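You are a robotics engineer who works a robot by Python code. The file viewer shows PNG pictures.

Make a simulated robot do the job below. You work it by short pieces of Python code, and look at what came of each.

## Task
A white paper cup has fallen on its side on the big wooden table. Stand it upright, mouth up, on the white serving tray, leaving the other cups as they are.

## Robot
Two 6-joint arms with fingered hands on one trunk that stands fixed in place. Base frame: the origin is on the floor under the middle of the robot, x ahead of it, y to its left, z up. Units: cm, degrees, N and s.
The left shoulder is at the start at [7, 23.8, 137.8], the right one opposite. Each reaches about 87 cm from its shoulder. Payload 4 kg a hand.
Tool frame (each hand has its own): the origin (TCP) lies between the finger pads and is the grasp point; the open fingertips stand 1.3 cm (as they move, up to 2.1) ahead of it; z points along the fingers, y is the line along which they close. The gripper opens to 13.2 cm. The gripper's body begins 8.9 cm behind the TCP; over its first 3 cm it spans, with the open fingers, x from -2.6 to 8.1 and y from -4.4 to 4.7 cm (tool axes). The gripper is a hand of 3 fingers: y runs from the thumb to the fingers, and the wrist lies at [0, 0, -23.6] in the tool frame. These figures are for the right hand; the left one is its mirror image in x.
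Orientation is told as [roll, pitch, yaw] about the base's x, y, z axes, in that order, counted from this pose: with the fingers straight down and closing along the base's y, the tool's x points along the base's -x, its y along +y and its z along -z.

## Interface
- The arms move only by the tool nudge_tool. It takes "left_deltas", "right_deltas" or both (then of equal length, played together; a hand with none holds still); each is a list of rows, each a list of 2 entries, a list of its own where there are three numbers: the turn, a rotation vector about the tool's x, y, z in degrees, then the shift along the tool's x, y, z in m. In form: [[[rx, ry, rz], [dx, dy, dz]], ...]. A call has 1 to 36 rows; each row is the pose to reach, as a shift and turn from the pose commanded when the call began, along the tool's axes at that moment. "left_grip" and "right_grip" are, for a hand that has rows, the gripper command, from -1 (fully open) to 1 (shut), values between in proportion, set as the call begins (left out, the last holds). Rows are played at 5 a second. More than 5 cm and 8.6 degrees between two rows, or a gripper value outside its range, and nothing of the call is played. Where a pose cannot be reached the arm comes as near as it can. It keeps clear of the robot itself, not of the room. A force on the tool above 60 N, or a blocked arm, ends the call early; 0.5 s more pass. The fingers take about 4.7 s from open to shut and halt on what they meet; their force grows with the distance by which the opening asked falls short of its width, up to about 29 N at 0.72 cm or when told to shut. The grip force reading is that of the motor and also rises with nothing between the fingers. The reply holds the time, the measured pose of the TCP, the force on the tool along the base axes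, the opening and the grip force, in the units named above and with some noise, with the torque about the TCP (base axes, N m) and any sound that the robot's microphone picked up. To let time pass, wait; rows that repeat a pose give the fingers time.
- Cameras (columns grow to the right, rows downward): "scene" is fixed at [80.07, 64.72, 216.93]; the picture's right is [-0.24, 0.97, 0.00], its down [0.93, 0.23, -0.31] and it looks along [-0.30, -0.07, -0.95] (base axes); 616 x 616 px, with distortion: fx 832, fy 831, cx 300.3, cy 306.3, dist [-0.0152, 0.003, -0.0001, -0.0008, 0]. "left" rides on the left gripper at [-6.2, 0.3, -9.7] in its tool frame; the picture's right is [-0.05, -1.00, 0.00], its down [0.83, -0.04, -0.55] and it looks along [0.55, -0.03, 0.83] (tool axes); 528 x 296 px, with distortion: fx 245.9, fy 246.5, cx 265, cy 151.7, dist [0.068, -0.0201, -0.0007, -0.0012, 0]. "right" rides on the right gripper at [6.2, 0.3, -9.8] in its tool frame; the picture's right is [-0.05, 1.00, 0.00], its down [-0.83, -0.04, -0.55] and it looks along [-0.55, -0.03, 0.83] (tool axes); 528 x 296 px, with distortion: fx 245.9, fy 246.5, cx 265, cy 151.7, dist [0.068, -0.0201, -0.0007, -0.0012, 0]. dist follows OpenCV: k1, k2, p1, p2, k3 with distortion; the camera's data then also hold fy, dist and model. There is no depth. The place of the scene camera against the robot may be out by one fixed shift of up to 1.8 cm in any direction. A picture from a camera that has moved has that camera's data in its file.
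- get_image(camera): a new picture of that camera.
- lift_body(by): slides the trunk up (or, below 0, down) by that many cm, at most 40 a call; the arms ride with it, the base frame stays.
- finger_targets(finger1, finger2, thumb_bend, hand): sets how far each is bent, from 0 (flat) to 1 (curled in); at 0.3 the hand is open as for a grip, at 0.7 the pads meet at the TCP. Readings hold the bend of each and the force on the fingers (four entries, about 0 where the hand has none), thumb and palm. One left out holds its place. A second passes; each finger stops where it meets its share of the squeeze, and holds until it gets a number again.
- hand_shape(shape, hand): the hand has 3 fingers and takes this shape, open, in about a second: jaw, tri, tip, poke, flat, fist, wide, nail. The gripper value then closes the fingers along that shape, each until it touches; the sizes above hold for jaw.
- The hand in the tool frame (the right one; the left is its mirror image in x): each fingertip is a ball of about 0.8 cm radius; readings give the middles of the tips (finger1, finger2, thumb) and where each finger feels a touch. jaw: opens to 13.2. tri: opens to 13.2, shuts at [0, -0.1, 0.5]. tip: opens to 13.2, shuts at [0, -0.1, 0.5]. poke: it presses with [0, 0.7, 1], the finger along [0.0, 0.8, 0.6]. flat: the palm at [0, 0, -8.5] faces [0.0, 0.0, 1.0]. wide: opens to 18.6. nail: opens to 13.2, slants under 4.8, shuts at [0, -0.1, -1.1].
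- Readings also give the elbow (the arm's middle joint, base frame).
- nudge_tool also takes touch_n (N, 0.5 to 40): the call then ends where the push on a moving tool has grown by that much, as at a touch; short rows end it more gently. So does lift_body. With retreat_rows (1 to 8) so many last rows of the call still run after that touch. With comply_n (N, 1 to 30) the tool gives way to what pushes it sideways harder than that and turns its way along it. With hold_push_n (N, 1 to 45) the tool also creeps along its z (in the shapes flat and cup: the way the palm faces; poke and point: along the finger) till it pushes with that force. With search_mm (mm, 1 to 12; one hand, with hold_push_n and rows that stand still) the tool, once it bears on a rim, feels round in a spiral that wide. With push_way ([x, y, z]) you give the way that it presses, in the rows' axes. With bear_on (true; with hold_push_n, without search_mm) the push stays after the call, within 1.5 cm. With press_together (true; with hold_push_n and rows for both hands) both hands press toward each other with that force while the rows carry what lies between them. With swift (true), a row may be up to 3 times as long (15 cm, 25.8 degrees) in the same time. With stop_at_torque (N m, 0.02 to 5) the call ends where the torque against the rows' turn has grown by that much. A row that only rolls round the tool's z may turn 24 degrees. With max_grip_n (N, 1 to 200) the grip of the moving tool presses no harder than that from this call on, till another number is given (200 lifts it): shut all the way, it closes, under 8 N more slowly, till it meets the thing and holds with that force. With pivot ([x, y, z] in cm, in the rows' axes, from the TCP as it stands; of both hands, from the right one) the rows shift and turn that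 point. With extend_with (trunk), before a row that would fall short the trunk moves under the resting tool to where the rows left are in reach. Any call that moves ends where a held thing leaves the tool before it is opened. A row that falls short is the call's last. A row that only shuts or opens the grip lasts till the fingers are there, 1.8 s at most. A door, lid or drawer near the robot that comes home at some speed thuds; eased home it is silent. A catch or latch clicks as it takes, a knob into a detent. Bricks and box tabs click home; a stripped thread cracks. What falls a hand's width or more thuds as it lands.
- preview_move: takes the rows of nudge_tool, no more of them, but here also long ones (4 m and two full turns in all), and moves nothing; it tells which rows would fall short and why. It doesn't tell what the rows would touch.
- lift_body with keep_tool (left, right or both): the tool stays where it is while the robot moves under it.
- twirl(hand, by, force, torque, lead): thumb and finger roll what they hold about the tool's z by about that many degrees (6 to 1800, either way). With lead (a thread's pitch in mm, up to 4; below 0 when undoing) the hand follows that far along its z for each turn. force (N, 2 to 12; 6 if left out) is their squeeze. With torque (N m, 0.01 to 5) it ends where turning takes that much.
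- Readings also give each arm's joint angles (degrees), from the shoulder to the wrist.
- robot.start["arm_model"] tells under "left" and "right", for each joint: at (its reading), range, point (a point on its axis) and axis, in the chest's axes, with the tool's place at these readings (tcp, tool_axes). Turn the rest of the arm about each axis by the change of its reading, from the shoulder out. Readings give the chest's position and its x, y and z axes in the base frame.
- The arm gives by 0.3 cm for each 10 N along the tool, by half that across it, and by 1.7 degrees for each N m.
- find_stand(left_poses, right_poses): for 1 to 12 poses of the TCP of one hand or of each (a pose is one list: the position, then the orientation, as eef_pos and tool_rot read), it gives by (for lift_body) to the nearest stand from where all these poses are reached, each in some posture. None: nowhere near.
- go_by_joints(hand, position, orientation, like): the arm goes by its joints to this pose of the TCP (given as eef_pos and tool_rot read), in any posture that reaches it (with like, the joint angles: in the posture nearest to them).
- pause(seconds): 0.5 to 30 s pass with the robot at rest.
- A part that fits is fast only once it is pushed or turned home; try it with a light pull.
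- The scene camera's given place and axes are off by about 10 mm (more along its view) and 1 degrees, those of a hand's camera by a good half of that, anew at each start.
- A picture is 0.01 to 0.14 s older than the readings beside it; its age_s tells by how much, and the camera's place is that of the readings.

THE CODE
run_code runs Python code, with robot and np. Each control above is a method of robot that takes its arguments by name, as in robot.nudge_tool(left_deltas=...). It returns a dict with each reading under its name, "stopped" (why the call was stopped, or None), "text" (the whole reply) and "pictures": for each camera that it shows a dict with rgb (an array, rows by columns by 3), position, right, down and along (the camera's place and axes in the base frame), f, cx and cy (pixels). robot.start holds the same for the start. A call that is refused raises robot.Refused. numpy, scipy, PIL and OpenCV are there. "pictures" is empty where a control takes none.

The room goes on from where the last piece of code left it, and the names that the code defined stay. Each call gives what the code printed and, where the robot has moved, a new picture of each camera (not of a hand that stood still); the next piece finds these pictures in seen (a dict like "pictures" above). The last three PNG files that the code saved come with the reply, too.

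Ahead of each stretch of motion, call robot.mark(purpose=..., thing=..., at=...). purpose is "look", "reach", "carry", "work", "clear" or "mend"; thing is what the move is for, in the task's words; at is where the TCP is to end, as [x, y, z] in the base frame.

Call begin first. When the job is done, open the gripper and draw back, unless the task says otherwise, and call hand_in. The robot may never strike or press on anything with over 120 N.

Request:
begin()

```text
The code runs in /workdir/runs/start0.
clock: 0.0
left_eef_pos: [34.95, 42.31, 97.94]
left_tool_rot: [0.0, 0.1, 0.0]
left_contact_force: [0.6, -0.8, 0.4]
left_moment: [-0.01, -0.01, -0.02]
left_opening: 13.18
left_gripper_force: 0.1
left_shape: jaw
left_bend: [0.3, 0.3, 0.3]
left_finger forces: [0.1, 0.0, 0.1, 0.0, 0.0, 0.1]
left_fingertips: [[-1.24, 7.39, 0.46], [1.19, 7.37, 0.54], [0.03, -7.47, 0.34]]
left_joint angles: [-22.5, 77.2, 0.0, 120.0, 67.7, -76.8, 120.1]
left_elbow: [7.02, 55.1, 130.12]
right_eef_pos: [43.3, -23.67, 90.19]
right_tool_rot: [0.0, 0.0, 0.0]
right_contact_force: [0.4, -1.3, -0.4]
right_moment: [-0.03, 0.0, 0.0]
right_opening: 13.2
right_gripper_force: 0.0
right_shape: jaw
right_bend: [0.3, 0.3, 0.3]
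right_finger forces: [0.0, 0.0, 0.0, 0.0, 0.0, 0.0]
right_fingertips: [[1.18, 7.38, 0.55], [-1.21, 7.38, 0.56], [-0.01, -7.46, 0.42]]
right_joint angles: [4.3, 0.1, 0.0, 105.5, 0.2, -109.8, -89.9]
right_elbow: [12.33, -24.07, 106.01]
trunk travel left (down, up): [-82.3, 11.7]
chest position: [0.24, 0.07, 137.73]
chest axes: [[1.0, 0.0, -0.0016], [0.0, 1.0, -0.001], [0.0016, 0.001, 1.0]]
at 0 s; pictures: scene, right, left
```

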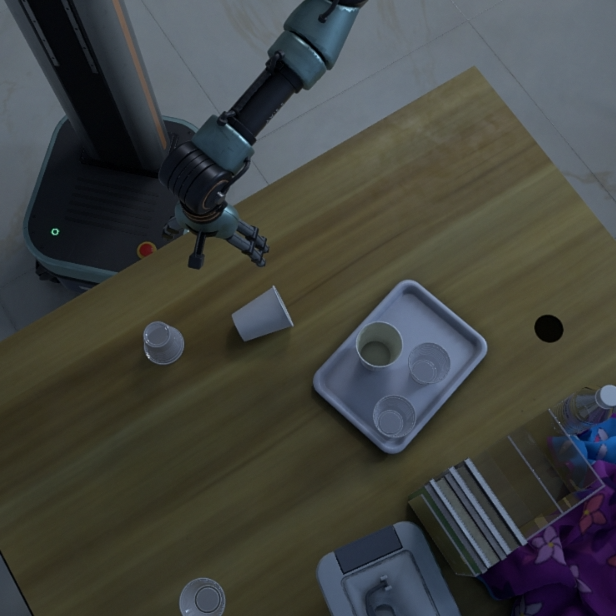

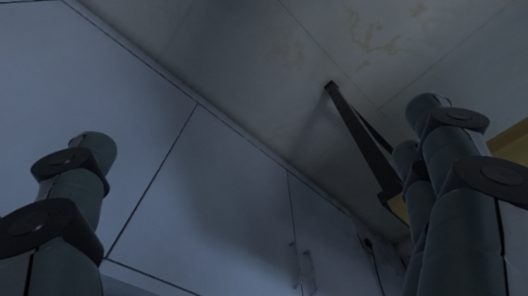

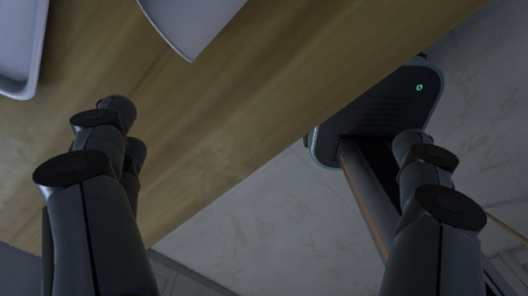

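```python
import cv2, json
from PIL import Image
S=robot.start
print(S.keys())
for k,p in S['pictures'].items():
    print(k,{a:(b if a!='rgb' else b.shape) for a,b in p.items()})
print(json.dumps(S['arm_model'],default=str))
def crop(p,box,sc,name,gain=1.6):
    im=np.clip(p['rgb'].astype(float)*gain,0,255).astype(np.uint8)
    im=Image.fromarray(im).crop(box)
    im=im.resize((im.width*sc,im.height*sc),Image.BICUBIC); im.save(name)
crop(S['pictures']['scene'],(210,260,330,360),8,'a.png')
crop(S['pictures']['scene'],(300,265,500,465),5,'b.png')
crop(S['pictures']['left'],(0,0,528,296),2,'c.png')
```

```text
dict_keys(['stopped', 'text', 'clock', 'left_eef_pos', 'left_tool_rot', 'left_contact_force', 'left_moment', 'left_opening', 'left_gripper_force', 'left_shape', 'left_bend', 'left_finger forces', 'left_fingertips', 'left_joint angles', 'left_elbow', 'right_eef_pos', 'right_tool_rot', 'right_contact_force', 'right_moment', 'right_opening', 'right_gripper_force', 'right_shape', 'right_bend', 'right_finger forces', 'right_fingertips', 'right_joint angles', 'right_elbow', 'trunk travel left (down, up)', 'chest position', 'chest axes', 'pictures', 'arm_model'])
scene {'position': array([ 80.07,  64.72, 216.93]), 'right': array([-0.2369,  0.9715,  0.    ]), 'down': array([ 0.9251,  0.2256, -0.3053]), 'along': array([-0.2966, -0.0723, -0.9523]), 'f': 832.0, 'cx': 300.3, 'cy': 306.3, 'fy': 831.0, 'dist': array([-0.0152,  0.003 , -0.0001, -0.0008,  0.    ]), 'model': 'radial', 'age_s': 0.071, 'rgb': (616, 616, 3)}
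right {'position': array([ 37.06, -23.37,  99.95]), 'right': array([5.420e-02, 9.985e-01, 6.000e-04]), 'down': array([ 0.8304, -0.0454,  0.5553]), 'along': array([ 0.5545, -0.0297, -0.8317]), 'f': 245.9, 'cx': 265.0, 'cy': 151.7, 'fy': 246.5, 'dist': array([ 0.068 , -0.0201, -0.0007, -0.0012,  0.    ]), 'model': 'radial', 'age_s': 0.051, 'rgb': (296, 528, 3)}
left {'position': array([ 41.19,  42.59, 107.6 ]), 'right': array([ 5.150e-02, -9.987e-01,  7.000e-04]), 'down': array([-0.831 , -0.0425,  0.5547]), 'along': array([-0.554 , -0.0292, -0.8321]), 'f': 245.9, 'cx': 265.0, 'cy': 151.7, 'fy': 246.5, 'dist': array([ 0.068 , -0.0201, -0.0007, -0.0012,  0.    ]), 'model': 'radial', 'age_s': 0.034, 'rgb': (296, 528, 3)}
{"left": {"at": [-22.46, 77.17, 0.0, 120.04, 67.73, -76.8, 120.08], "range": [[-66.0, 170.0], [-23.0, 147.0], [0.0, 0.0], [2.0, 144.0], [-164.0, 164.0], [-115.0, 115.0], [-172.0, 172.0]], "point": [[6.78, 16.65, 0.07], [6.78, 23.63, 0.08], [5.96, 33.0, -1.89], [6.83, 54.89, -7.61], [16.51, 52.49, -11.0], [34.59, 42.03, -15.87], [34.6, 42.03, -21.37]], "axis": [[0.0, -1.0, -0.001], [0.9248, 0.0004, -0.3805], [0.0, 0.0, 0.0], [-0.371, -0.2211, -0.9019], [-0.8429, 0.4878, 0.2271], [-0.5013, -0.8653, -0.0019], [-0.0021, -0.001, 1.0]], "slides": [false, false, false, false, false, false, false], "tcp": [34.64, 42.05, -39.51], "tool_axes": [[-1.0, 0.0001, -0.0021], [0.0001, 1.0, 0.001], [0.0021, 0.001, -1.0]]}, "right": {"at": [4.33, 0.07, 0.0, 105.52, 0.16, -109.8, -89.93], "range": [[-66.0, 170.0], [-23.0, 147.0], [0.0, 0.0], [2.0, 144.0], [-164.0, 164.0], [-115.0, 115.0], [-172.0, 172.0]], "point": [[6.78, -16.93, 0.04], [6.78, -23.91, 0.03], [7.52, -23.91, -9.56], [12.23, -23.92, -31.7], [22.74, -23.92, -31.07], [42.91, -23.92, -23.75], [42.92, -23.91, -29.25]],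 "axis": [[0.0, -1.0, -0.001], [-0.997, 0.0001, -0.0771], [0.0, 0.0, 0.0], [-0.0001, -1.0, 0.0003], [0.94, 0.0, 0.3411], [0.0009, -1.0, -0.0024], [0.0024, 0.0024, -1.0]], "slides": [false, false, false, false, false, false, false], "tcp": [42.96, -23.86, -47.38], "tool_axes": [[-1.0, 0.0004, -0.0024], [0.0004, 1.0, 0.0024], [0.0024, 0.0024, -1.0]]}}
at 0 s; pictures: a.png, b.png, c.png
```

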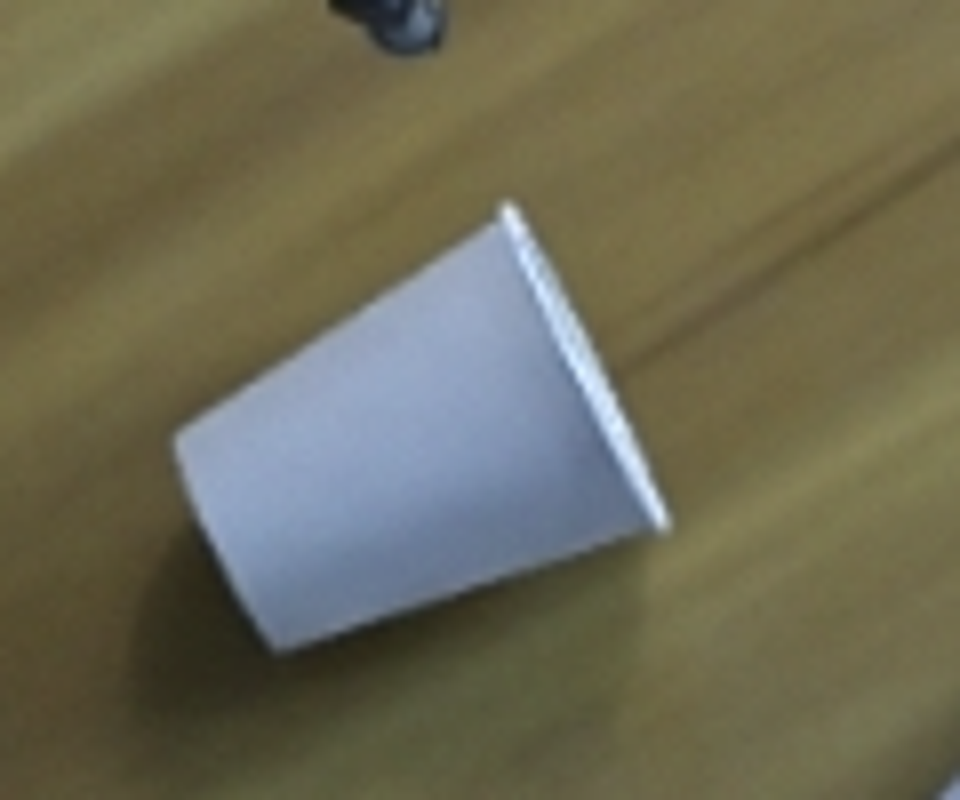

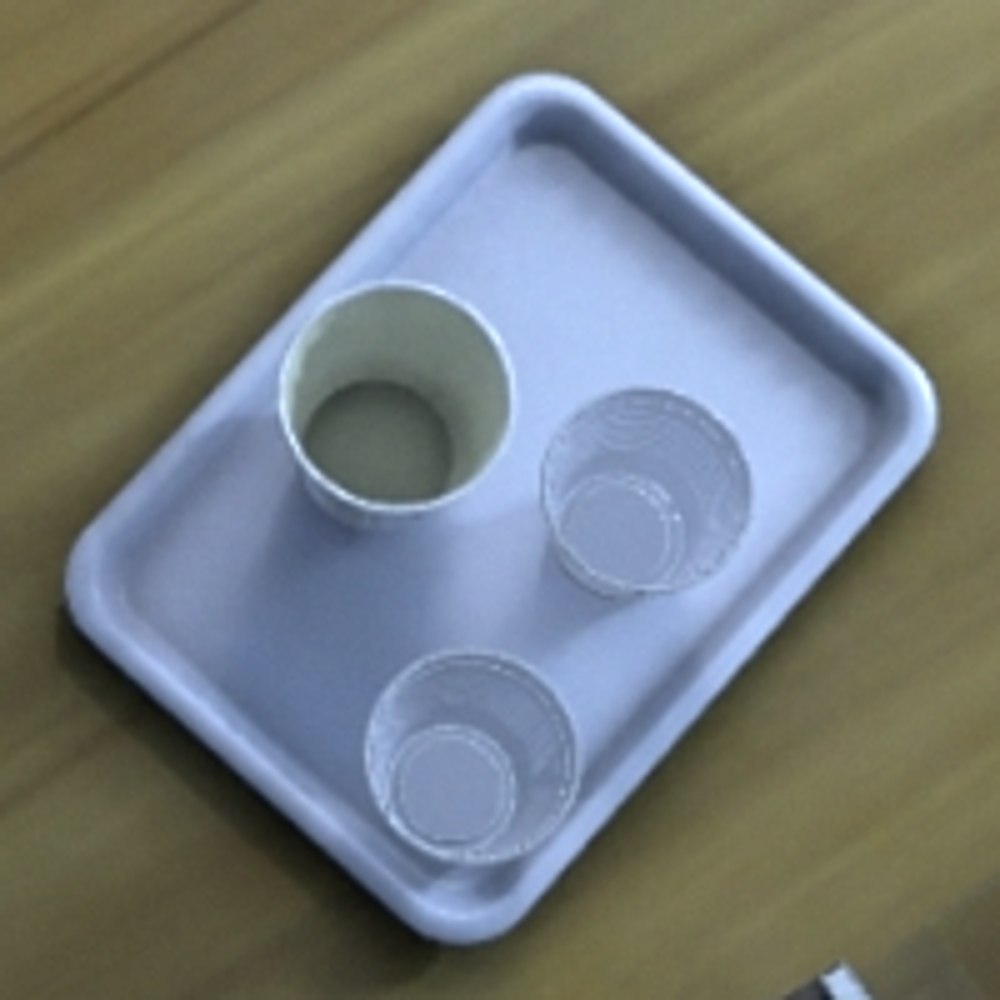

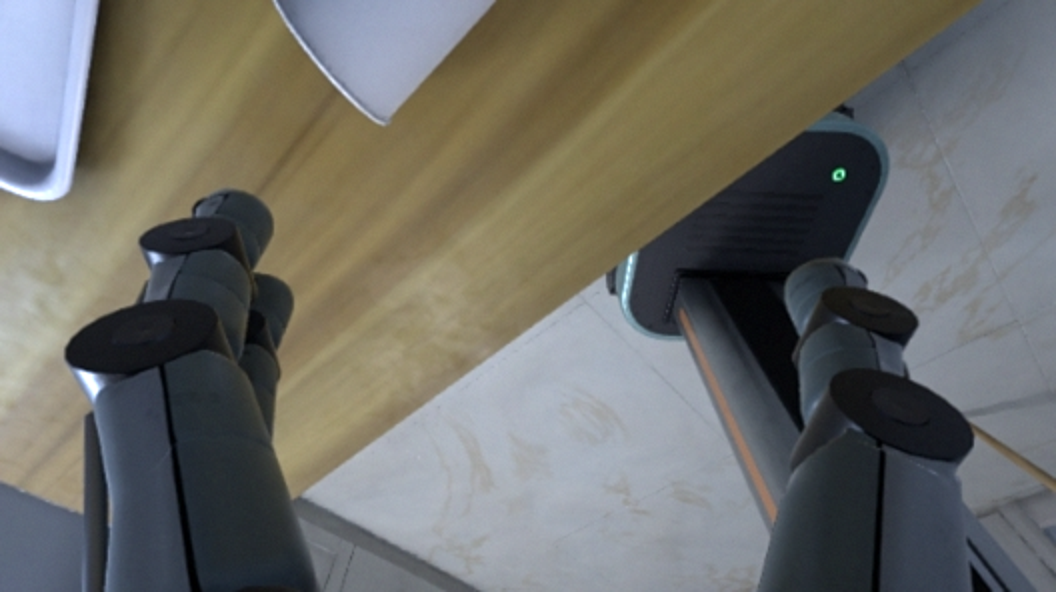

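```python
from scipy.spatial.transform import Rotation as Rot
from scipy.optimize import least_squares
np.set_printoptions(precision=2,suppress=True,linewidth=160)
def Kmat(p): return np.array([[p['f'],0,p['cx']],[0,p['fy'],p['cy']],[0,0,1.]])
def Rc(p): return np.array([p['right'],p['down'],p['along']])
def ray(p,uv):
    n=cv2.undistortPoints(np.array(uv,float).reshape(-1,1,2),Kmat(p),np.array(p['dist'],float)).reshape(-1,2)
    d=np.c_[n,np.ones(len(n))]@Rc(p); return d/np.linalg.norm(d,axis=1,keepdims=True)
def onz(p,uv,z):
    d=ray(p,uv); t=(z-p['position'][2])/d[:,2]; return p['position']+d*t[:,None]
def proj(p,X):
    c=(np.array(X,float).reshape(-1,3)-p['position'])@Rc(p).T
    return cv2.projectPoints(c,np.zeros(3),np.zeros(3),Kmat(p),np.array(p['dist'],float))[0].reshape(-1,2)
def tri(ps,uvs):
    A=np.zeros((3,3));b=np.zeros(3);L=[]
    for p,uv in zip(ps,uvs):
        d=ray(p,uv)[0];M=np.eye(3)-np.outer(d,d);A+=M;b+=M@p['position'];L.append((M,p['position']))
    X=np.linalg.solve(A,b);return X,[np.linalg.norm(M@(X-o)) for M,o in L]
R0=np.diag([-1.,1,-1])
def rpy2R(r): return Rot.from_euler('xyz',r,degrees=True).as_matrix()@R0
def R2rpy(R): return Rot.from_matrix(R@R0.T).as_euler('xyz',degrees=True)
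sc=S['pictures']['scene'];lf=S['pictures']['left']
Rl=rpy2R(S['left_tool_rot']);pl=np.array(S['left_eef_pos'])
tips=pl+np.array(S['left_fingertips'])@Rl.T
print(tips,proj(sc,tips),proj(lf,tips), proj(sc,lf['position']))
print('rim',tri([sc,lf],[(210+507/8-.5,260+200/8-.5),(385/2,124/2)]))
for z in (70,73,76,79,82):
    print(z)
    print(' edge sc',onz(sc,[(0,342),(155,252),(300,168),(473,66)],z)[:,:2].tolist())
    print(' edge lf',onz(lf,[(150,248),(310,131),(492,0)],z)[:,:2].tolist())
    print(' tray corner',onz(sc,[(408,279)],z),onz(lf,[(30,98)],z))
crop(sc,(140,180,290,290),7,'a.png',2.2)
print('led',tri([sc,lf],[(55,231.5),(419.5,87)]))
```

```text
[[36.19 49.7  97.48]
 [33.76 49.68 97.4 ]
 [34.92 34.84 97.6 ]] [[272.99 257.46]
 [276.75 243.37]
 [182.24 228.62]] [[ 95.11 110.93]
 [113.21 156.05]
 [419.72 151.49]] [[213.09 252.56]]
rim (array([35.13, 49.12, 82.78]), [np.float64(0.45246772770143273), np.float64(0.45246772770144233)])
70
 edge sc [[54.01662876215782, 1.7700131570684121], [30.32080457577723, 24.263325915365357], [6.637346807530193, 46.76048868431431], [-24.363287199455215, 75.69381488811217]]
 edge lf [[-13.083588355460613, 67.50727916885023], [20.85813129385279, 33.686107637908485], [40.47374346413969, 13.846386338301013]]
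 tray corner [[24.29 71.91 70.  ]] [[24.19 77.92 70.  ]]
73
 edge sc [[54.548583527784494, 3.055318816421817], [31.336577979933416, 25.08936567752356], [8.136686354099368, 47.12718394019846], [-22.230980239689572, 75.46975278599324]]
 edge lf [[-8.753248859014278, 65.51919838410154], [22.48035486083262, 34.39652458169238], [40.53089159200088, 16.13975976875572]]
 tray corner [[25.43 71.76 73.  ]] [[25.55 75.1  73.  ]]
76
 edge sc [[55.080538293411166, 4.340624475775208], [32.3523513840896, 25.915405439681756], [9.636025900668557, 47.4938791960826], [-20.09867327992393, 75.24569068387429]]
 edge lf [[-4.422909362567957, 63.531117599352854], [24.102578427812453, 35.10694152547628], [40.588039719862074, 18.433133199210424]]
 tray corner [[26.57 71.62 76.  ]] [[26.91 72.28 76.  ]]
79
 edge sc [[55.61249305903783, 5.6259301351286055], [33.36812478824579, 26.74144520183995], [11.135365447237731, 47.86057445196674], [-17.966366320158286, 75.02162858175534]]
 edge lf [[-0.09256986612162876, 61.543036814604164], [25.724801994792283, 35.81735846926018], [40.64518784772327, 20.726506629665135]]
 tray corner [[27.71 71.47 79.  ]] [[28.26 69.46 79.  ]]
82
 edge sc [[56.144447824664496, 6.911235794482003], [34.38389819240197, 27.567484963998147], [12.634704993806906, 48.22726970785089], [-15.834059360392644, 74.7975664796364]]
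 edge lf [[4.237769630324692, 59.554956029855475], [27.347025561772114, 36.527775413044075], [40.70233597558447, 23.01988006011984]]
 tray corner [[28.85 71.32 82.  ]] [[29.62 66.64 82.  ]]
led (array([ 10.95, -19.52,  11.65]), [np.float64(0.28451896290269274), np.float64(0.2845189629026848)])
at 0 s; pictures: a.png
```

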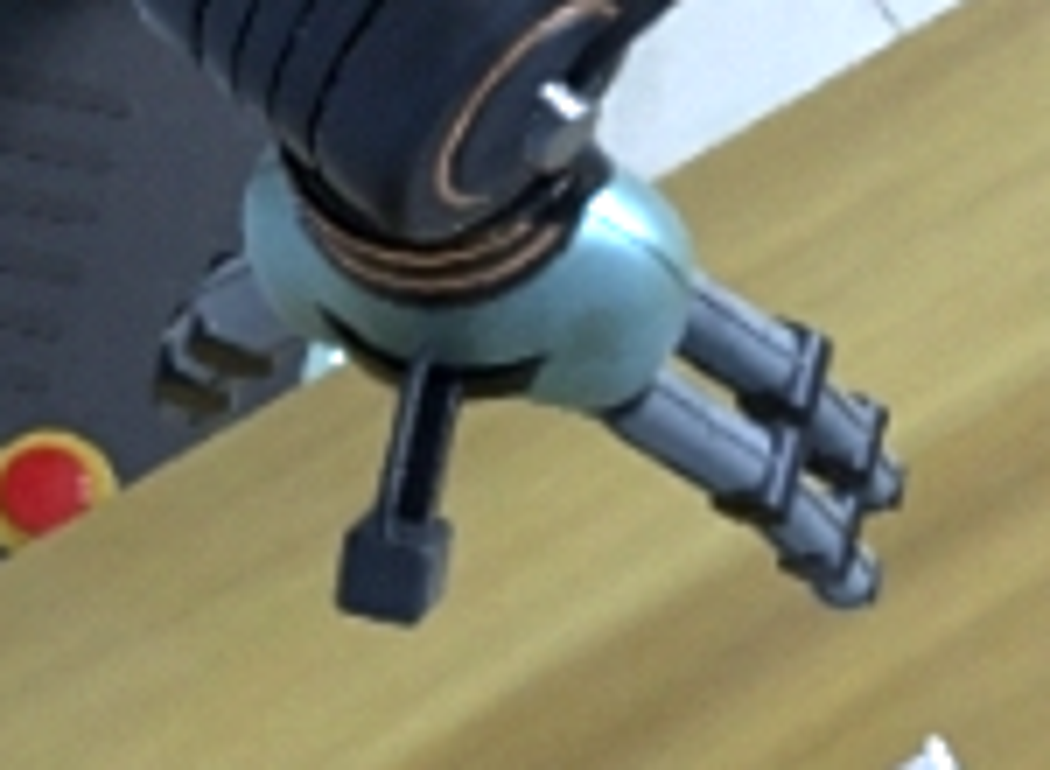

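```python
def avg(cam,n=8):
    ps=[]
    for i in range(n):
        r=robot.get_image(camera=cam)
        ps.append(r['pictures'][cam])
    p=dict(ps[-1]); p['rgb']=np.mean([q['rgb'].astype(float) for q in ps],0)
    for k in ('position','right','down','along'): p[k]=np.mean([q[k] for q in ps],0)
    return p,r
sc0,r=avg('scene',4); lf0,r=avg('left',4)
print(r['text'])
print(lf0['position'],lf0['along'])
crop(lf0,(0,0,270,150),4,'a.png',1.5)
crop(lf0,(290,30,500,200),5,'b.png',2.2)
crop(sc0,(0,90,300,300),4,'c.png',2.2)
rt=S['pictures']['right']
print(onz(rt,[(60,0),(200,97),(380,235),(330,85)],0))
```

```text
taken
[ 41.19  42.59 107.6 ] [-0.55 -0.03 -0.83]
[[ 39.24 -92.02   0.  ]
 [ 74.53 -52.84   0.  ]
 [169.17  40.62   0.  ]
 [ 72.34   1.53   0.  ]]
at 0 s; pictures: a.png, b.png, c.png
```

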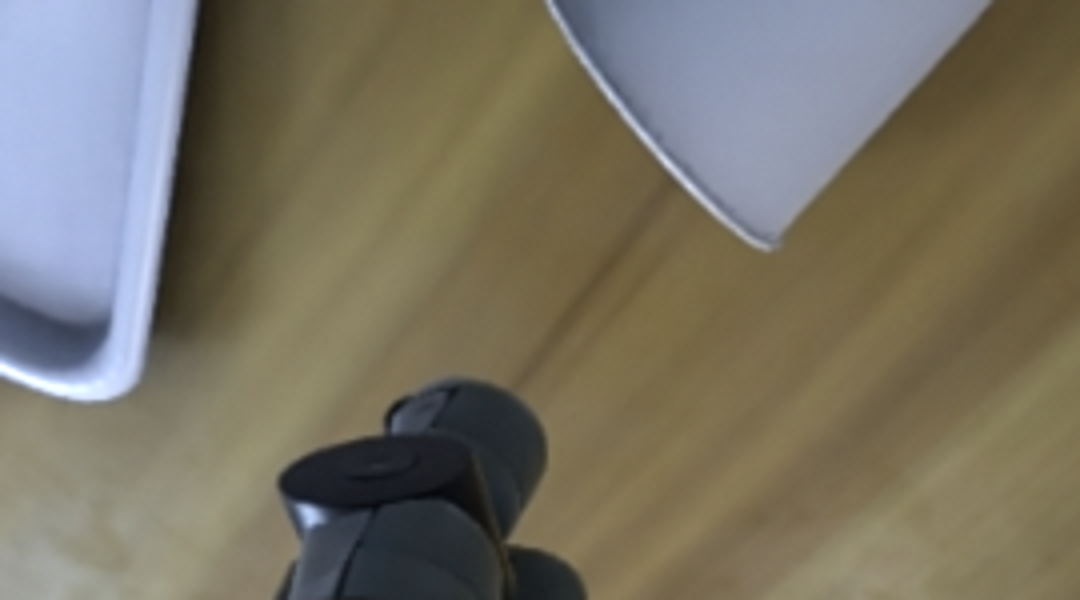

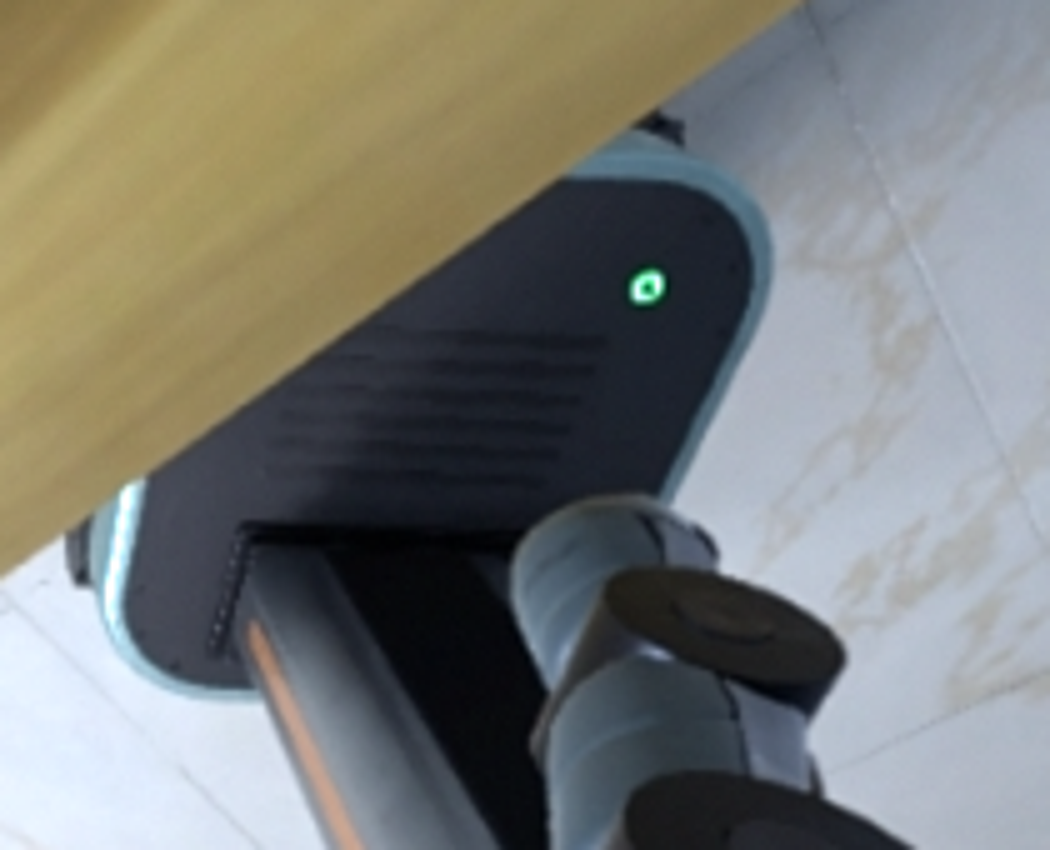

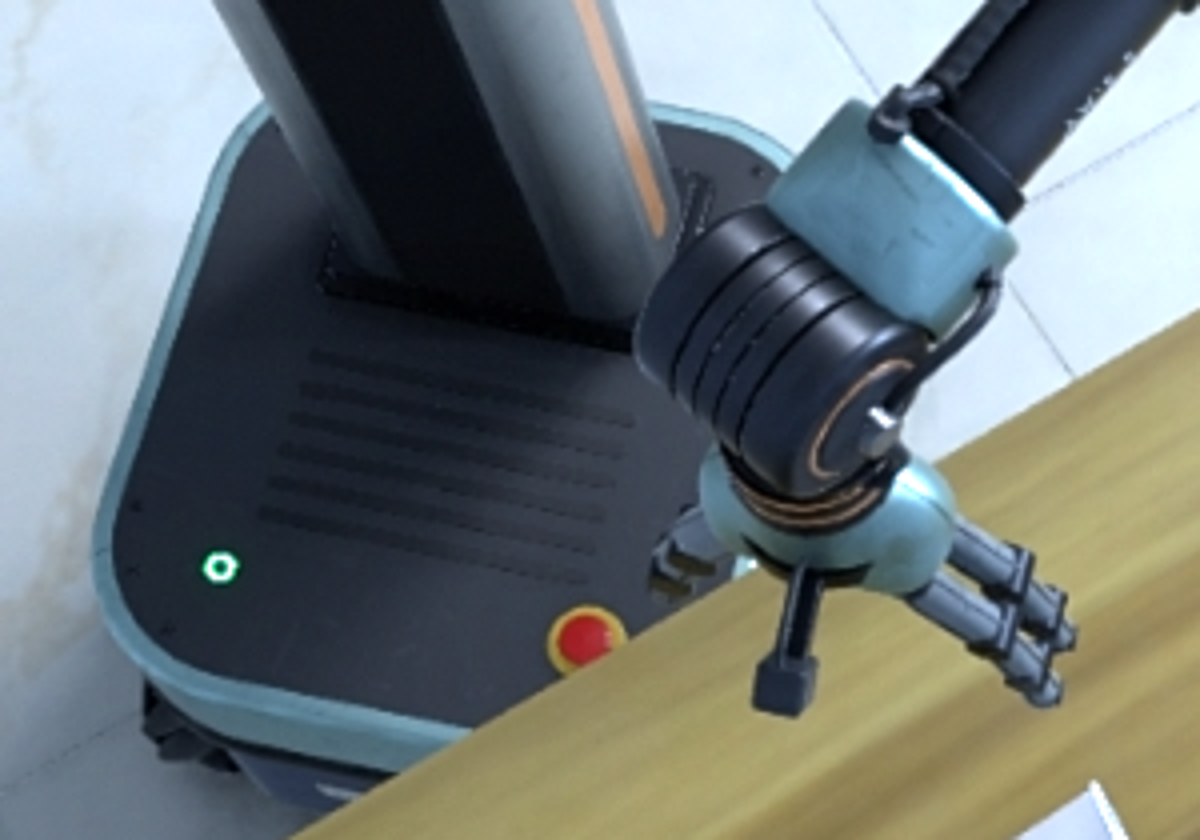

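```python
from scipy.ndimage import map_coordinates, gaussian_filter1d
from scipy.spatial import ConvexHull
def snap(p,poly,step=3,w=2.5):
    im=p['rgb'].astype(float);out=[]
    poly=np.array(poly,float)
    for a,b in zip(poly[:-1],poly[1:]):
        L=np.linalg.norm(b-a);t=(b-a)/L;n=np.array([-t[1],t[0]])
        for s in np.arange(step/2,L,step):
            c=a+t*s;o=np.arange(-w-1,w+1.01,.1);q=c+o[:,None]*n
            pr=np.array([map_coordinates(im[...,k],[q[:,1],q[:,0]],order=1,mode='nearest') for k in range(3)])
            g=np.linalg.norm(gaussian_filter1d(pr,5,axis=1,order=1),axis=0);g[:10]=0;g[-10:]=0
            out.append(q[np.argmax(g)])
    return np.array(out)
def adj(p,d):
    # d: shift (cm) and turn (deg), both in the camera's own axes
    q=dict(p);R=Rc(p);q['position']=p['position']+np.array(d[:3])@R
    R2=Rot.from_rotvec(np.radians(d[3:6])).as_matrix().T@R
    q['right'],q['down'],q['along']=R2;return q
th=np.linspace(0,2*np.pi,120,endpoint=False)
def circ(c,a,r):
    a=np.array(a,float);u=np.cross(a,[0.3,0.2,1] if abs(a[2])<.8 else [1,0,0]);u/=np.linalg.norm(u);v=np.cross(a,u)
    return np.array(c)+r*(np.cos(th)[:,None]*u+np.sin(th)[:,None]*v)
def sd_hull(P,q):
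    e=ConvexHull(P).equations; return (q@e[:,:2].T+e[:,2]).max(1)
def cupmodel(b,a,R,r,h,bead=.13):
    body=np.r_[circ(b,a,r),circ(b+a*(h-bead),a,R-1.6*bead)]
    rim=np.concatenate([circ(b+a*(h-bead+bead*np.sin(t)),a,R-bead+bead*np.cos(t)) for t in np.radians([-90,-45,0,45,90])])
    return body,rim
def lying(x,y,az,R,r,h,zt):
    t=np.arctan((R-r)/(h-.13));az=np.radians(az)
    a=np.array([np.cos(az)*np.cos(t),np.sin(az)*np.cos(t),np.sin(t)])
    return np.array([x,y,zt+r*np.cos(t)]),a
def rrect(x,y,yaw,L,W,rc,z):
    P=[]
    for k,(sx,sy) in enumerate([(1,1),(-1,1),(-1,-1),(1,-1)]):
        t=np.linspace(0,np.pi/2,14)+k*np.pi/2
        P.append(np.c_[sx*(L/2-rc)+rc*np.cos(t),sy*(W/2-rc)+rc*np.sin(t)])
    P=np.concatenate(P);c,s=np.cos(np.radians(yaw)),np.sin(np.radians(yaw))
    P=P@np.array([[c,s],[-s,c]])+[x,y];return np.c_[P,np.full(len(P),z)]
def fc(pts,o,s): return np.array(pts,float)/s+np.array(o)-.5
sc_body=snap(sc0,fc([(480,235),(180,433),(178,460),(272,648),(290,653),(630,532)],(210,260),8),2,1.5)
sc_rim=snap(sc0,fc([(503,203),(511,200),(580,320),(672,522),(662,531)],(210,260),8),1.5,1.0)
lf_body=snap(lf0,fc([(800,218),(985,8)],(0,0),4),3,2)
lf_rim=snap(lf0,fc([(548,8),(590,75),(660,160),(730,228),(765,250),(778,246)],(0,0),4),3,1.2)
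sc_edge=np.r_[snap(sc0,[(5,339),(70,301)],8),snap(sc0,[(245,200),(465,71)],8)]
lf_edge=np.r_[snap(lf0,[(158,242),(295,142)],8),snap(lf0,[(330,117),(400,67)],8),snap(lf0,[(430,44),(488,3)],8)]
sc_tray=snap(sc0,fc([(290,305),(500,88),(540,70),(585,85),(915,360),(940,405),(925,450),(515,925),(465,947),(415,930),(85,630),(65,585),(80,540),(270,327)],(300,265),5),4,1.5)
lf_tray=snap(lf0,fc([(197,8),(168,220),(140,375),(120,395),(85,402),(40,392),(6,376)],(0,0),4),4,1.5)
tip_sc=np.array([(260.6,262.4),(264.6,248.4)])
def res(v,extra=None):
    s=adj(sc0,v[:6]);l=adj(lf0,v[6:12]);zt=v[12]
    r=[v[:3]/[1.2,1.2,1.6],v[3:6]/.8,v[6:9]/.4,v[9:12]/.5]
    r.append((proj(s,tips[:2])-tip_sc).ravel()/1.0)
    r.append((proj(s,v[21:24])-[54.6,231.1]).ravel()/.5);r.append((proj(l,v[21:24])-[419,87]).ravel()/.5)
    b,a=lying(*v[13:19],zt);body,rim=cupmodel(b,a,*v[16:19])
    for p,qb,qr in((s,sc_body,sc_rim),(l,lf_body,lf_rim)):
        r.append(sd_hull(proj(p,body),qb)/.8);r.append(sd_hull(proj(p,rim),qr)/.8)
    n=np.array([np.cos(np.radians(v[19])),np.sin(np.radians(v[19]))])
    for p,q in((s,sc_edge),(l,lf_edge)): r.append((onz(p,q,zt)[:,:2]@n-v[20])/.3)
    T=rrect(*v[24:30],zt+v[30])
    for p,q in((s,sc_tray),(l,lf_tray)): r.append(sd_hull(T[:,:2],onz(p,q,zt+v[30])[:,:2])/.2)
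    r.append([(v[30]-1.8)/.6])
    if extra: r+=extra(v)
    return np.concatenate(r)
v0=np.r_[np.zeros(12),75,43,45,131,3.9,2.6,9,45,42,12,-18,15,42,73,-30,27,20,2.5,1.8]
o=least_squares(res,v0,loss='soft_l1');v=o.x
sig=np.sqrt(np.diag(np.linalg.inv(o.jac.T@o.jac)))
def show(v,sig):
    for n,a,b in(('scene',0,6),('left',6,12),('zt',12,13),('cup',13,19),('edge',19,21),('led',21,24),('tray',24,31)): print(n,v[a:b],sig[a:b])
show(v,sig);print(o.cost,len(o.fun),o.fun[:20])
l=adj(lf0,v[6:12]);print(proj(l,tips))
```

```text
scene [-0.91 -1.4  -0.51 -0.32  1.19  0.84] [1.2  1.12 1.69 0.5  0.53 0.57]
left [-0.62  0.12  0.08 -0.88  0.34 -0.32] [0.34 0.2  0.4  0.49 0.49 0.54]
zt [73.51] [0.75]
cup [ 41.48  46.05 127.45   4.07   2.68   9.46] [0.25 0.26 0.68 0.07 0.05 0.15]
edge [45.65 40.27] [0.62 0.54]
led [ 14.08 -10.21  26.17] [1.26 1.96 3.16]
tray [ 41.32  75.47 -29.86  27.42  20.1    2.78   1.86] [0.37 0.44 0.6  0.42 0.3  0.15 0.32]
15.239049214735237 401 [-0.76 -1.16 -0.32 -0.41  1.49  1.05 -1.55  0.3   0.21 -1.75  0.69 -0.63  0.39 -0.   -0.1  -0.17 -0.02  0.13 -0.    0.17]
[[106.28 102.89]
 [123.23 149.01]
 [432.2  146.03]]
at 0 s; pictures: none, as the robot has not moved
```

```python
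def fit_up(s,cen,rad,cb,rb,zf):
    t=np.linspace(0,2*np.pi,40)
    q=snap(sc0,fc(np.c_[cen[0]+rad*np.cos(t),cen[1]+rad*np.sin(t)],(300,265),5),3,1.0)
    B=onz(s,fc([cb],(300,265),5),zf+.4)[0]
    def f(u): return np.r_[sd_hull(proj(s,circ([u[0],u[1],zf+u[2]],[0,0,1],u[3])),q)/.5,(u[:2]-B[:2])/.1]
    return least_squares(f,[B[0],B[1],9,3.8]).x
s=adj(sc0,v[:6]);zt=v[12]
def others(s,zt): return [fit_up(s,(397,399),118,(378,452),72,zt+.3),fit_up(s,(647,491),105,(618,533),60,zt+.3),fit_up(s,(472,756),107,(452,787),61,zt+.3)]
oc=others(s,zt)
print(oc)
fl=onz(s,fc([(510,152),(135,548),(578,152),(865,402)],(300,265),5),zt+.3);print(fl)
print(onz(s,fc([(555,265)],(300,265),5),zt+.3))
print('inverted cup',onz(s,[(164,345)],zt))
AM=S['arm_model']['left']
def FK(q,chest=np.array(S['chest position'])):
    R=np.eye(3);t=np.zeros(3);pts=[]
    for i in range(7):
        p=np.array(AM['point'][i]);a=np.array(AM['axis'][i]);pts.append(R@p+t)
        Ri=Rot.from_rotvec(a*np.radians(q[i]-AM['at'][i])).as_matrix()
        t=t+R@(p-Ri@p);R=R@Ri
    return chest+R@np.array(AM['tcp'])+t,R@np.array(AM['tool_axes']).T,chest+np.array(pts)
idx=[0,1,3,4,5,6];rng=np.array(AM['range'])[idx]
def IK(P,R,q0,chest=np.array(S['chest position'])):
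    def full(x): q=np.zeros(7);q[idx]=x;return q
    def f(x):
        p,r,_=FK(full(x),chest);return np.r_[p-P,Rot.from_matrix(r@R.T).as_rotvec()*30]
    o=least_squares(f,np.clip(np.array(q0)[idx],rng[:,0]+.01,rng[:,1]-.01),bounds=(rng[:,0],rng[:,1]));return full(o.x),np.linalg.norm(o.fun)
def handR(az,el,cam_top):
    az,el=np.radians([az,el]);z=np.array([np.cos(az)*np.cos(el),np.sin(az)*np.cos(el),-np.sin(el)])
    up=np.array([np.cos(az)*np.sin(el),np.sin(az)*np.sin(el),np.cos(el)])
    x=-up if cam_top else up
    return np.c_[x,np.cross(z,x),z]
b,a=lying(*v[13:19],zt);G=b+a*6.0;print(G)
for dz in (0,-8,-15):
  ch=np.array(S['chest position'])+[0,0,dz]
  for beta in (35,45):
    Rg=handR(v[15]-180,beta+8.5,True)
    q,e=IK(G,Rg,S['left_joint angles'],ch);print(dz,beta,'pick',q,round(e,2),FK(q,ch)[2][3])
    for az in (0,15):
        q2,e=IK(np.array([31,74,zt+6.3]),handR(az,90-beta,False),q,ch);print('   place',az,q2,round(e,2),FK(q2,ch)[2][3])
```

```text
[array([40.44, 70.72,  7.58,  3.95]), array([41.48, 79.72,  6.79,  3.59]), array([51.67, 75.65,  6.17,  3.58])]
[[28.2  73.45 73.81]
 [45.7  63.16 73.81]
 [27.64 75.88 73.81]
 [34.67 87.65 73.81]]
[[32.08 75.83 73.81]]
inverted cup [[46.84 33.69 73.51]]
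[37.88 50.76 77.04]
0 35 pick [ 11.34  40.42   0.    20.43 102.43 -72.77 -37.89] 0.0 [ 14.78  44.5  114.5 ]
   place 0 [ -11.7    54.82    0.     35.05  119.83  -40.89 -172.  ] 1.92 [  6.23  49.91 119.14]
   place 15 [ -16.68   54.      0.     41.11  121.28  -29.48 -158.9 ] 0.0 [  4.5   49.65 118.92]
0 45 pick [ -1.99  42.93   0.    46.16  95.39 -62.76 -17.85] 0.0 [  9.23  45.55 114.27]
   place 0 [ -18.31   55.7     0.     42.86  129.18  -34.32 -172.  ] 5.43 [  4.21  50.19 119.74]
   place 15 [-16.65  50.86   0.    36.39 -31.47  29.85  -6.88] 0.0 [  4.11  48.58 117.59]
-8 35 pick [-13.66  52.9    0.    58.81 117.03 -63.7  -17.8 ] 0.0 [  5.39  49.28 110.34]
   place 0 [ -33.69   68.66    0.     51.56  143.89  -35.84 -172.  ] 0.22 [  3.05  53.57 118.47]
   place 15 [ -48.5    75.33    0.     64.5   161.53  -16.14 -165.46] 0.0 [  2.93  54.72 122.22]
-8 45 pick [-17.71  56.3    0.    69.49 106.11 -57.3   -3.9 ] 0.0 [  4.48  50.38 111.98]
   place 0 [-32.28  64.16   0.    46.74 -18.47  39.11 -11.82] 0.0 [  2.1   52.56 116.42]
   place 15 [-47.36  69.84   0.    63.21  15.65  17.96 -23.79] 0.0 [  0.93  53.8  120.15]
-15 35 pick [-30.6   69.64   0.    74.52 137.3  -53.66 -15.99] 0.0 [  3.93  53.76 111.71]
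   place 0 [ -43.79   80.1     0.     52.44  158.77  -39.68 -172.  ] 3.11 [  5.37  55.28 116.79]
   place 15 [ -49.64   82.24    0.     59.01  164.    -25.34 -161.42] 4.58 [  5.66  55.46 117.76]
-15 45 pick [-36.71  77.86   0.    82.62 132.04 -44.34  -5.25] 0.0 [  5.39  55.04 115.65]
   place 0 [-66.    85.11   0.    57.42  33.75  40.77 -32.45] 1.26 [  5.75  55.64 119.  ]
   place 15 [-66.    84.74   0.    64.06  51.69  28.68 -39.71] 3.41 [  5.55  55.62 118.92]
at 0 s; pictures: none, as the robot has not moved
```

```python
Pp=np.array([32.1,75.8,zt+6.3])
from scipy.spatial.transform import Slerp
def track(poses,q,ch):
    out=[]
    for P,R in poses:
        q,e=IK(P,R,q,ch);out.append(np.r_[q,e])
    return np.array(out)
def lin(P0,R0_,P1,R1,n):
    sl=Slerp([0,1],Rot.from_matrix([R0_,R1]))
    return [(P0+(P1-P0)*t,sl(t).as_matrix()) for t in np.linspace(0,1,n+1)[1:]]
for dz in (0,-4,-8):
  ch=np.array(S['chest position'])+[0,0,dz]
  for beta in (25,32,40):
    Rg=handR(v[15]-180,beta+8.5,True)
    q,e=IK(G,Rg,S['left_joint angles'],ch);print(dz,beta,'pick',q,round(e,2))
    for az in (5,15):
        Rp=handR(az,90-beta,False)
        T=track(lin(G,Rg,G+[0,0,8],Rg,2)+lin(G+[0,0,8],Rg,Pp+[0,0,6],Rp,8)+lin(Pp+[0,0,6],Rp,Pp,Rp,1)+lin(Pp,Rp,Pp-Rp[:,2]*10,Rp,1),q,ch)
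        print('   az',az,'hover',T[-3],'\n         place',T[-2],'\n         back',T[-1])
```

```text
0 25 pick [ 14.6   39.79   0.    10.73 109.18 -78.82 -46.69] 2.27
   az 5 hover [ -13.41   62.79    0.     41.79  106.41  -45.29 -149.36    0.  ] 
         place [  13.69   52.4     0.     10.73   95.4   -48.62 -170.3     0.74] 
         back [  12.81   60.93    0.      8.77   98.93  -62.41 -172.      4.15]
   az 15 hover [ -20.51   64.76    0.     49.79  103.83  -37.67 -131.42    0.  ] 
         place [   3.68   52.79    0.     23.82   94.72  -42.73 -150.52    0.  ] 
         back [ -59.75   85.17    0.     63.38  164.    -20.84 -156.78    0.41]
0 32 pick [ 16.66  39.91   0.    10.73 102.76 -75.77 -44.1 ] 0.54
   az 5 hover [ -18.22   62.53    0.     42.14  121.95  -40.28 -160.57    0.  ] 
         place [   1.23   52.97    0.     21.73  111.07  -44.38 -172.      1.09] 
         back [ -44.45   72.93    0.     53.25  154.99  -32.74 -172.      0.79]
   az 15 hover [ -26.75   64.99    0.     51.89  120.12  -29.14 -143.06    0.  ] 
         place [  -2.84   52.59    0.     27.29  110.37  -37.5  -159.63    0.  ] 
         back [ -52.02   76.19    0.     61.22  164.    -20.81 -166.78    1.4 ]
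0 40 pick [  2.18  41.94   0.    37.04 100.52 -66.6  -26.51] 0.0
   az 5 hover [ -21.19   61.53    0.     42.32  136.65  -37.16 -172.      0.88] 
         place [ -10.41   54.09    0.     33.75  124.23  -37.18 -172.      2.93] 
         back [ -34.97   66.97    0.     47.18  148.47  -36.36 -172.      3.95]
   az 15 hover [ -30.04   63.29    0.     51.87  143.49  -23.99 -165.06    0.  ] 
         place [  -8.96   51.94    0.     30.98  128.67  -32.72 -172.      0.57] 
         back [ -43.96   68.78    0.     56.76  161.4   -22.91 -172.      3.35]
-4 25 pick [ 16.08  42.06   0.    10.73 108.64 -83.3  -44.87] 0.07
   az 5 hover [ -29.42   72.84    0.     52.61  120.96  -39.67 -145.47    0.  ] 
         place [  -5.53   58.76    0.     34.01  101.89  -47.27 -154.25    0.  ] 
         back [ -56.34   85.71    0.     54.64  164.    -35.28 -166.67    1.92]
   az 15 hover [ -37.92   76.83    0.     59.09  122.16  -30.43 -130.2     0.  ] 
         place [ -13.64   60.4     0.     43.76   99.6   -39.68 -135.42    0.  ] 
         back [ -58.73   87.29    0.     58.44  164.    -28.17 -155.34    3.15]
-4 32 pick [ -1.55  45.24   0.    39.99 111.99 -71.2  -28.7 ] 0.0
   az 5 hover [ -35.54   73.08    0.     53.35  140.19  -33.67 -160.17    0.  ] 
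         place [  -9.86   58.38    0.     34.09  116.81  -43.27 -164.79    0.  ] 
         back [ -49.01   78.65    0.     51.91  162.19  -36.75 -172.      2.75]
   az 15 hover [ -46.4    78.46    0.     61.28  149.24  -21.13 -151.49    0.  ] 
         place [ -19.53   60.39    0.     45.89  115.02  -31.99 -146.06    0.  ] 
         back [ -51.93   79.47    0.     57.24  164.    -27.15 -164.01    4.07]
-4 40 pick [ -8.04  47.8    0.    53.39 105.77 -63.56 -17.03] 0.0
   az 5 hover [ -32.52   69.27    0.     49.93  149.38  -34.21 -172.      1.01] 
         place [ -16.47   58.58    0.     38.65  131.45  -37.96 -172.      1.38] 
         back [ -37.94   71.56    0.     45.98  154.08  -40.78 -172.      5.  ]
   az 15 hover [ -42.78   72.98    0.     59.02  164.    -20.38 -171.51    0.71] 
         place [ -22.64   58.75    0.     45.5   136.55  -27.32 -165.88    0.  ] 
         back [ -44.4    72.06    0.     53.16  164.    -29.17 -172.      5.35]
-8 25 pick [ -5.44  48.44   0.    43.4  122.35 -74.71 -29.64] 0.0
   az 5 hover [ -56.22   89.99    0.     56.75  163.11  -32.91 -161.38    0.72] 
         place [ -20.92   67.33    0.     47.73  112.28  -42.89 -146.36    0.  ] 
         back [ -54.97   87.77    0.     48.87  164.    -43.74 -165.64    4.11]
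   az 15 hover [ -55.5    89.99    0.     59.13  156.58  -27.66 -146.27    1.57] 
         place [ -28.02   69.94    0.     54.8   110.34  -34.83 -129.16    0.  ] 
         back [ -57.13   89.17    0.     52.22  164.    -37.36 -154.49    5.53]
-8 32 pick [-11.71  51.64   0.    54.85 119.26 -66.54 -21.49] 0.0
   az 5 hover [ -49.61   83.46    0.     55.49  164.    -32.87 -169.04    1.2 ] 
         place [ -26.27   67.25    0.     48.29  129.01  -37.19 -158.75    0.  ] 
         back [ -48.65   81.33    0.     46.6   164.    -44.71 -172.      4.73]
   az 15 hover [ -52.25   85.06    0.     59.18  164.    -24.63 -158.24    2.2 ] 
         place [ -34.91   70.57    0.     56.93  129.15  -25.66 -143.17    0.  ] 
         back [ -50.65   82.      0.     51.28  164.    -36.06 -162.48    6.47]
-8 40 pick [-16.13  54.79   0.    64.57 112.23 -59.86 -11.16] 0.0
   az 5 hover [ -38.75   75.83    0.     51.17  158.2   -35.88 -172.      2.39] 
         place [ -27.07   65.24    0.     46.61  143.06  -35.49 -172.      0.72] 
         back [ -38.87   75.21    0.     42.14  157.79  -47.6  -172.      6.34]
   az 15 hover [ -43.62   77.21    0.     56.63  164.    -24.92 -167.51    3.13] 
         place [ -38.17   68.73    0.     57.22  155.83  -20.78 -168.94    0.  ] 
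         back [ -42.17   74.01    0.     46.4   164.    -38.85 -172.      7.52]
at 0 s; pictures: none, as the robot has not moved
```

```python
cmdP=np.array(S['left_eef_pos']);cmdR=rpy2R(S['left_tool_rot'])
def rows(poses,P0=None,R0_=None):
    P0=cmdP if P0 is None else P0;R0_=cmdR if R0_ is None else R0_
    return [[Rot.from_matrix(R0_.T@R).as_rotvec(degrees=True).tolist(),(R0_.T@(P-P0)/100).tolist()] for P,R in poses]
ch=np.array(S['chest position'])
for top in (True,False):
  for beta,az in ((36,15),(40,8),(40,15)):
    Rg=handR(v[15]-180,beta+8.5,top);Rp=handR(az,90-beta,not top)
    pre=G-Rg[:,2]*11
    path=lin(cmdP,cmdR,pre,Rg,8)+lin(pre,Rg,G,Rg,2)+lin(G,Rg,G+[0,0,8],Rg,2)+lin(G+[0,0,8],Rg,Pp+[0,0,5],Rp,10)+lin(Pp+[0,0,5],Rp,Pp,Rp,2)+lin(Pp,Rp,Pp-Rp[:,2]*9,Rp,3)
    T=track(path,S['left_joint angles'],ch)
    print(top,beta,az,'min',T.min(0),'max',T.max(0))
    if beta==40 and az==8: print(T)
    try: print(robot.preview_move(left_deltas=rows(path))['text'])
    except robot.Refused as e: print('refused',e)
```

```text
True 36 15 min [ -56.22   40.8     0.     25.43   73.51  -72.58 -172.      0.  ] max [  8.41  90.     0.   115.78 164.   -20.62 114.07   3.21]
left hand would fall short: row 1, 2, 3, 4, 5, 6, 7, 8, 9, 10, 11, 12, 13, 14, 15, 16, 17, 18, 19, 20, 21, 22, 23, 27 (row 1: the arm can't take that pose from this posture; short by 1.9 cm and 7.0 degrees; another posture of the arm reaches the last pose; with extend_with the robot looks for a place from which the rows are in reach)
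left fingertips at the last pose, as now bent (base frame): [[28.1, 67.0, 86.1], [30.0, 67.5, 87.6], [25.2, 81.6, 86.9]]
True 40 8 min [ -53.95   41.94    0.     32.9    73.56  -66.6  -172.      0.  ] max [  2.18  90.     0.   115.95 150.53 -24.61 114.13   3.12]
[[ -34.35   90.      0.    115.95   73.56  -55.4   114.13    1.1 ]
 [ -38.62   90.      0.    110.65   76.68  -45.91  101.57    2.33]
 [ -43.4    89.99    0.    104.03   86.31  -35.57   82.96    2.96]
 [ -48.7    89.99    0.     96.69  107.91  -26.91   53.1     2.76]
 [ -53.95   89.99    0.     89.97  139.35  -24.61   14.37    1.62]
 [ -49.44   82.07    0.     83.73  142.72  -32.55   -2.36    0.  ]
 [ -32.31   66.84    0.     70.64  127.52  -50.25   -9.      0.  ]
 [ -17.2    57.92    0.     53.06  120.74  -66.05  -22.89    0.  ]
 [  -7.77   49.57    0.     47.31  109.44  -66.57  -22.8     0.  ]
 [   2.18   41.94    0.     37.04  100.52  -66.6   -26.51    0.  ]
 [  -8.04   47.8     0.     53.39  105.77  -63.56  -17.03    0.  ]
 [ -16.13   54.79    0.     64.57  112.23  -59.86  -11.16    0.  ]
 [ -15.89   56.67    0.     63.81  108.6   -59.83  -21.37    0.  ]
 [ -16.66   58.61    0.     63.74  105.76  -58.23  -31.81    0.  ]
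 [ -18.4    60.61    0.     64.11  103.93  -55.13  -42.61    0.  ]
 [ -20.97   62.58    0.     64.55  103.31  -50.69  -54.02    0.  ]
 [ -24.     64.34    0.     64.67  104.11  -45.25  -66.54    0.  ]
 [ -26.93   65.56    0.     64.01  106.67  -39.39  -80.97    0.  ]
 [ -28.94   65.84    0.     62.07  111.62  -34.07  -98.56    0.  ]
 [ -29.13   64.88    0.     58.24  119.61  -30.61 -120.61    0.  ]
 [ -26.54   62.65    0.     51.63  129.76  -30.64 -146.81    0.  ]
 [ -20.2    59.76    0.     41.51  136.71  -35.11 -172.      0.39]
 [ -13.94   56.18    0.     36.25  130.09  -36.34 -172.      1.16]
 [ -10.02   53.47    0.     32.9   125.59  -35.91 -172.      2.21]
 [ -19.37   57.27    0.     39.87  134.12  -34.44 -172.      1.59]
 [ -29.26   61.96    0.     46.63  143.4   -32.08 -172.      1.91]
 [ -36.17   66.21    0.     49.66  150.53  -31.98 -172.      3.12]]
left hand would fall short: row 1, 2, 3, 4, 5, 6, 7, 8, 9, 10, 11, 12, 13, 14, 15, 16, 17, 18, 19, 20, 21, 22, 23, 24, 25, 26, 27 (row 1: the arm can't take that pose from this posture; short by 1.8 cm and 6.0 degrees; another posture of the arm reaches the last pose; with extend_with the robot looks for a place from which the rows are in reach)
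left fingertips at the last pose, as now bent (base frame): [[26.7, 67.4, 85.7], [28.5, 67.7, 87.3], [25.5, 82.3, 86.6]]
True 40 15 min [ -53.95   41.94    0.     30.98   73.56  -66.6  -172.      0.  ] max [  2.18  90.     0.   115.95 159.69 -22.22 114.13   2.96]
left hand would fall short: row 1, 2, 3, 4, 5, 6, 7, 8, 9, 10, 11, 12, 13, 14, 15, 16, 17, 18, 19, 20, 21, 22, 23, 26, 27 (row 1: the arm can't take that pose from this posture; short by 1.8 cm and 6.0 degrees; another posture of the arm reaches the last pose; with extend_with the robot looks for a place from which the rows are in reach)
left fingertips at the last pose, as now bent (base frame): [[27.7, 66.9, 85.7], [29.5, 67.3, 87.3], [24.7, 81.5, 86.6]]
False 36 15 min [-46.86  40.8    0.    25.44  77.79 -72.58   6.94   0.  ] max [  8.41  78.2    0.   110.81 164.   -21.12 163.48   1.27]
left hand would fall short: row 27 (row 27: joint 4 at its end (1 is at the shoulder); short by 1.8 cm and 0.0 degrees; another posture of the arm reaches the last pose; with extend_with the robot looks for a place from which the rows are in reach)
left fingertips at the last pose, as now bent (base frame): [[26.2, 81.8, 87.5], [24.3, 81.3, 86.1], [29.1, 67.1, 86.9]]
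False 40 8 min [-29.15  41.94   0.     2.    76.95 -71.74 -13.93   0.  ] max [ 10.31  78.14   0.   111.35 137.82 -30.59 168.85   3.57]
[[-24.08  78.14   0.   111.35  76.95 -71.74 125.     0.  ]
 [-25.48  77.94   0.   103.07  86.08 -68.03 128.95   0.  ]
 [-25.32  75.29   0.    94.53  93.7  -66.97 132.27   0.  ]
 [-24.22  71.67   0.    85.86 100.16 -67.08 135.91   0.  ]
 [-22.65  67.91   0.    77.19 105.88 -67.42 140.16   0.  ]
 [-20.85  64.29   0.    68.69 111.12 -67.53 145.07   0.  ]
 [-18.99  60.95   0.    60.56 116.05 -67.15 150.71   0.  ]
 [-17.19  57.92   0.    53.06 120.74 -66.05 157.12   0.  ]
 [ -7.76  49.57   0.    47.31 109.43 -66.58 157.21   0.  ]
 [  2.18  41.94   0.    37.04 100.51 -66.6  153.5    0.  ]
 [ -8.03  47.8    0.    53.39 105.76 -63.57 162.98   0.  ]
 [-16.12  54.79   0.    64.57 112.22 -59.87 168.85   0.  ]
 [-15.89  56.67   0.    63.81 108.6  -59.83 158.64   0.  ]
 [-16.66  58.61   0.    63.75 105.75 -58.23 148.2    0.  ]
 [-18.41  60.61   0.    64.12 103.93 -55.13 137.4    0.  ]
 [-20.97  62.58   0.    64.57 103.3  -50.69 125.99   0.  ]
 [-24.01  64.34   0.    64.69 104.1  -45.24 113.48   0.  ]
 [-26.94  65.56   0.    64.03 106.67 -39.38  99.04   0.  ]
 [-28.95  65.84   0.    62.09 111.62 -34.06  81.45   0.  ]
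 [-29.15  64.88   0.    58.26 119.61 -30.59  59.4    0.  ]
 [-26.56  62.65   0.    51.65 129.77 -30.63  33.19   0.  ]
 [-19.5   59.32   0.    40.22 137.82 -35.97   5.89   0.  ]
 [ -7.44  54.32   0.    27.19 131.06 -41.48   0.24   0.  ]
 [  5.8   50.64   0.    10.73 126.56 -45.97  -9.06   0.73]
 [ 10.31  52.36   0.     2.   126.38 -52.61 -13.78   0.71]
 [  7.66  54.41   0.     2.   128.65 -56.74 -13.86   2.2 ]
 [  4.64  56.47   0.     2.   131.26 -60.91 -13.93   3.57]]
left hand would fall short: row 24, 27 (row 24: the arm is stretched; short by 0.9 cm and 0.0 degrees; another posture of the arm reaches the last pose; with extend_with the robot looks for a place from which the rows are in reach)
left fingertips at the last pose, as now bent (base frame): [[26.5, 82.4, 87.3], [24.6, 82.1, 85.7], [27.6, 67.5, 86.6]]
False 40 15 min [-41.58  41.94   0.    24.81  76.95 -71.74   1.04   0.  ] max [  2.18  78.14   0.   111.35 164.   -22.14 168.85   2.1 ]
left hand would fall short: row 27 (row 27: joint 4 at its end (1 is at the shoulder); short by 2.9 cm and 0.0 degrees; another posture of the arm reaches the last pose; with extend_with the robot looks for a place from which the rows are in reach)
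left fingertips at the last pose, as now bent (base frame): [[25.7, 81.6, 87.3], [23.9, 81.2, 85.7], [28.6, 67.0, 86.6]]
at 0 s; pictures: scene
```

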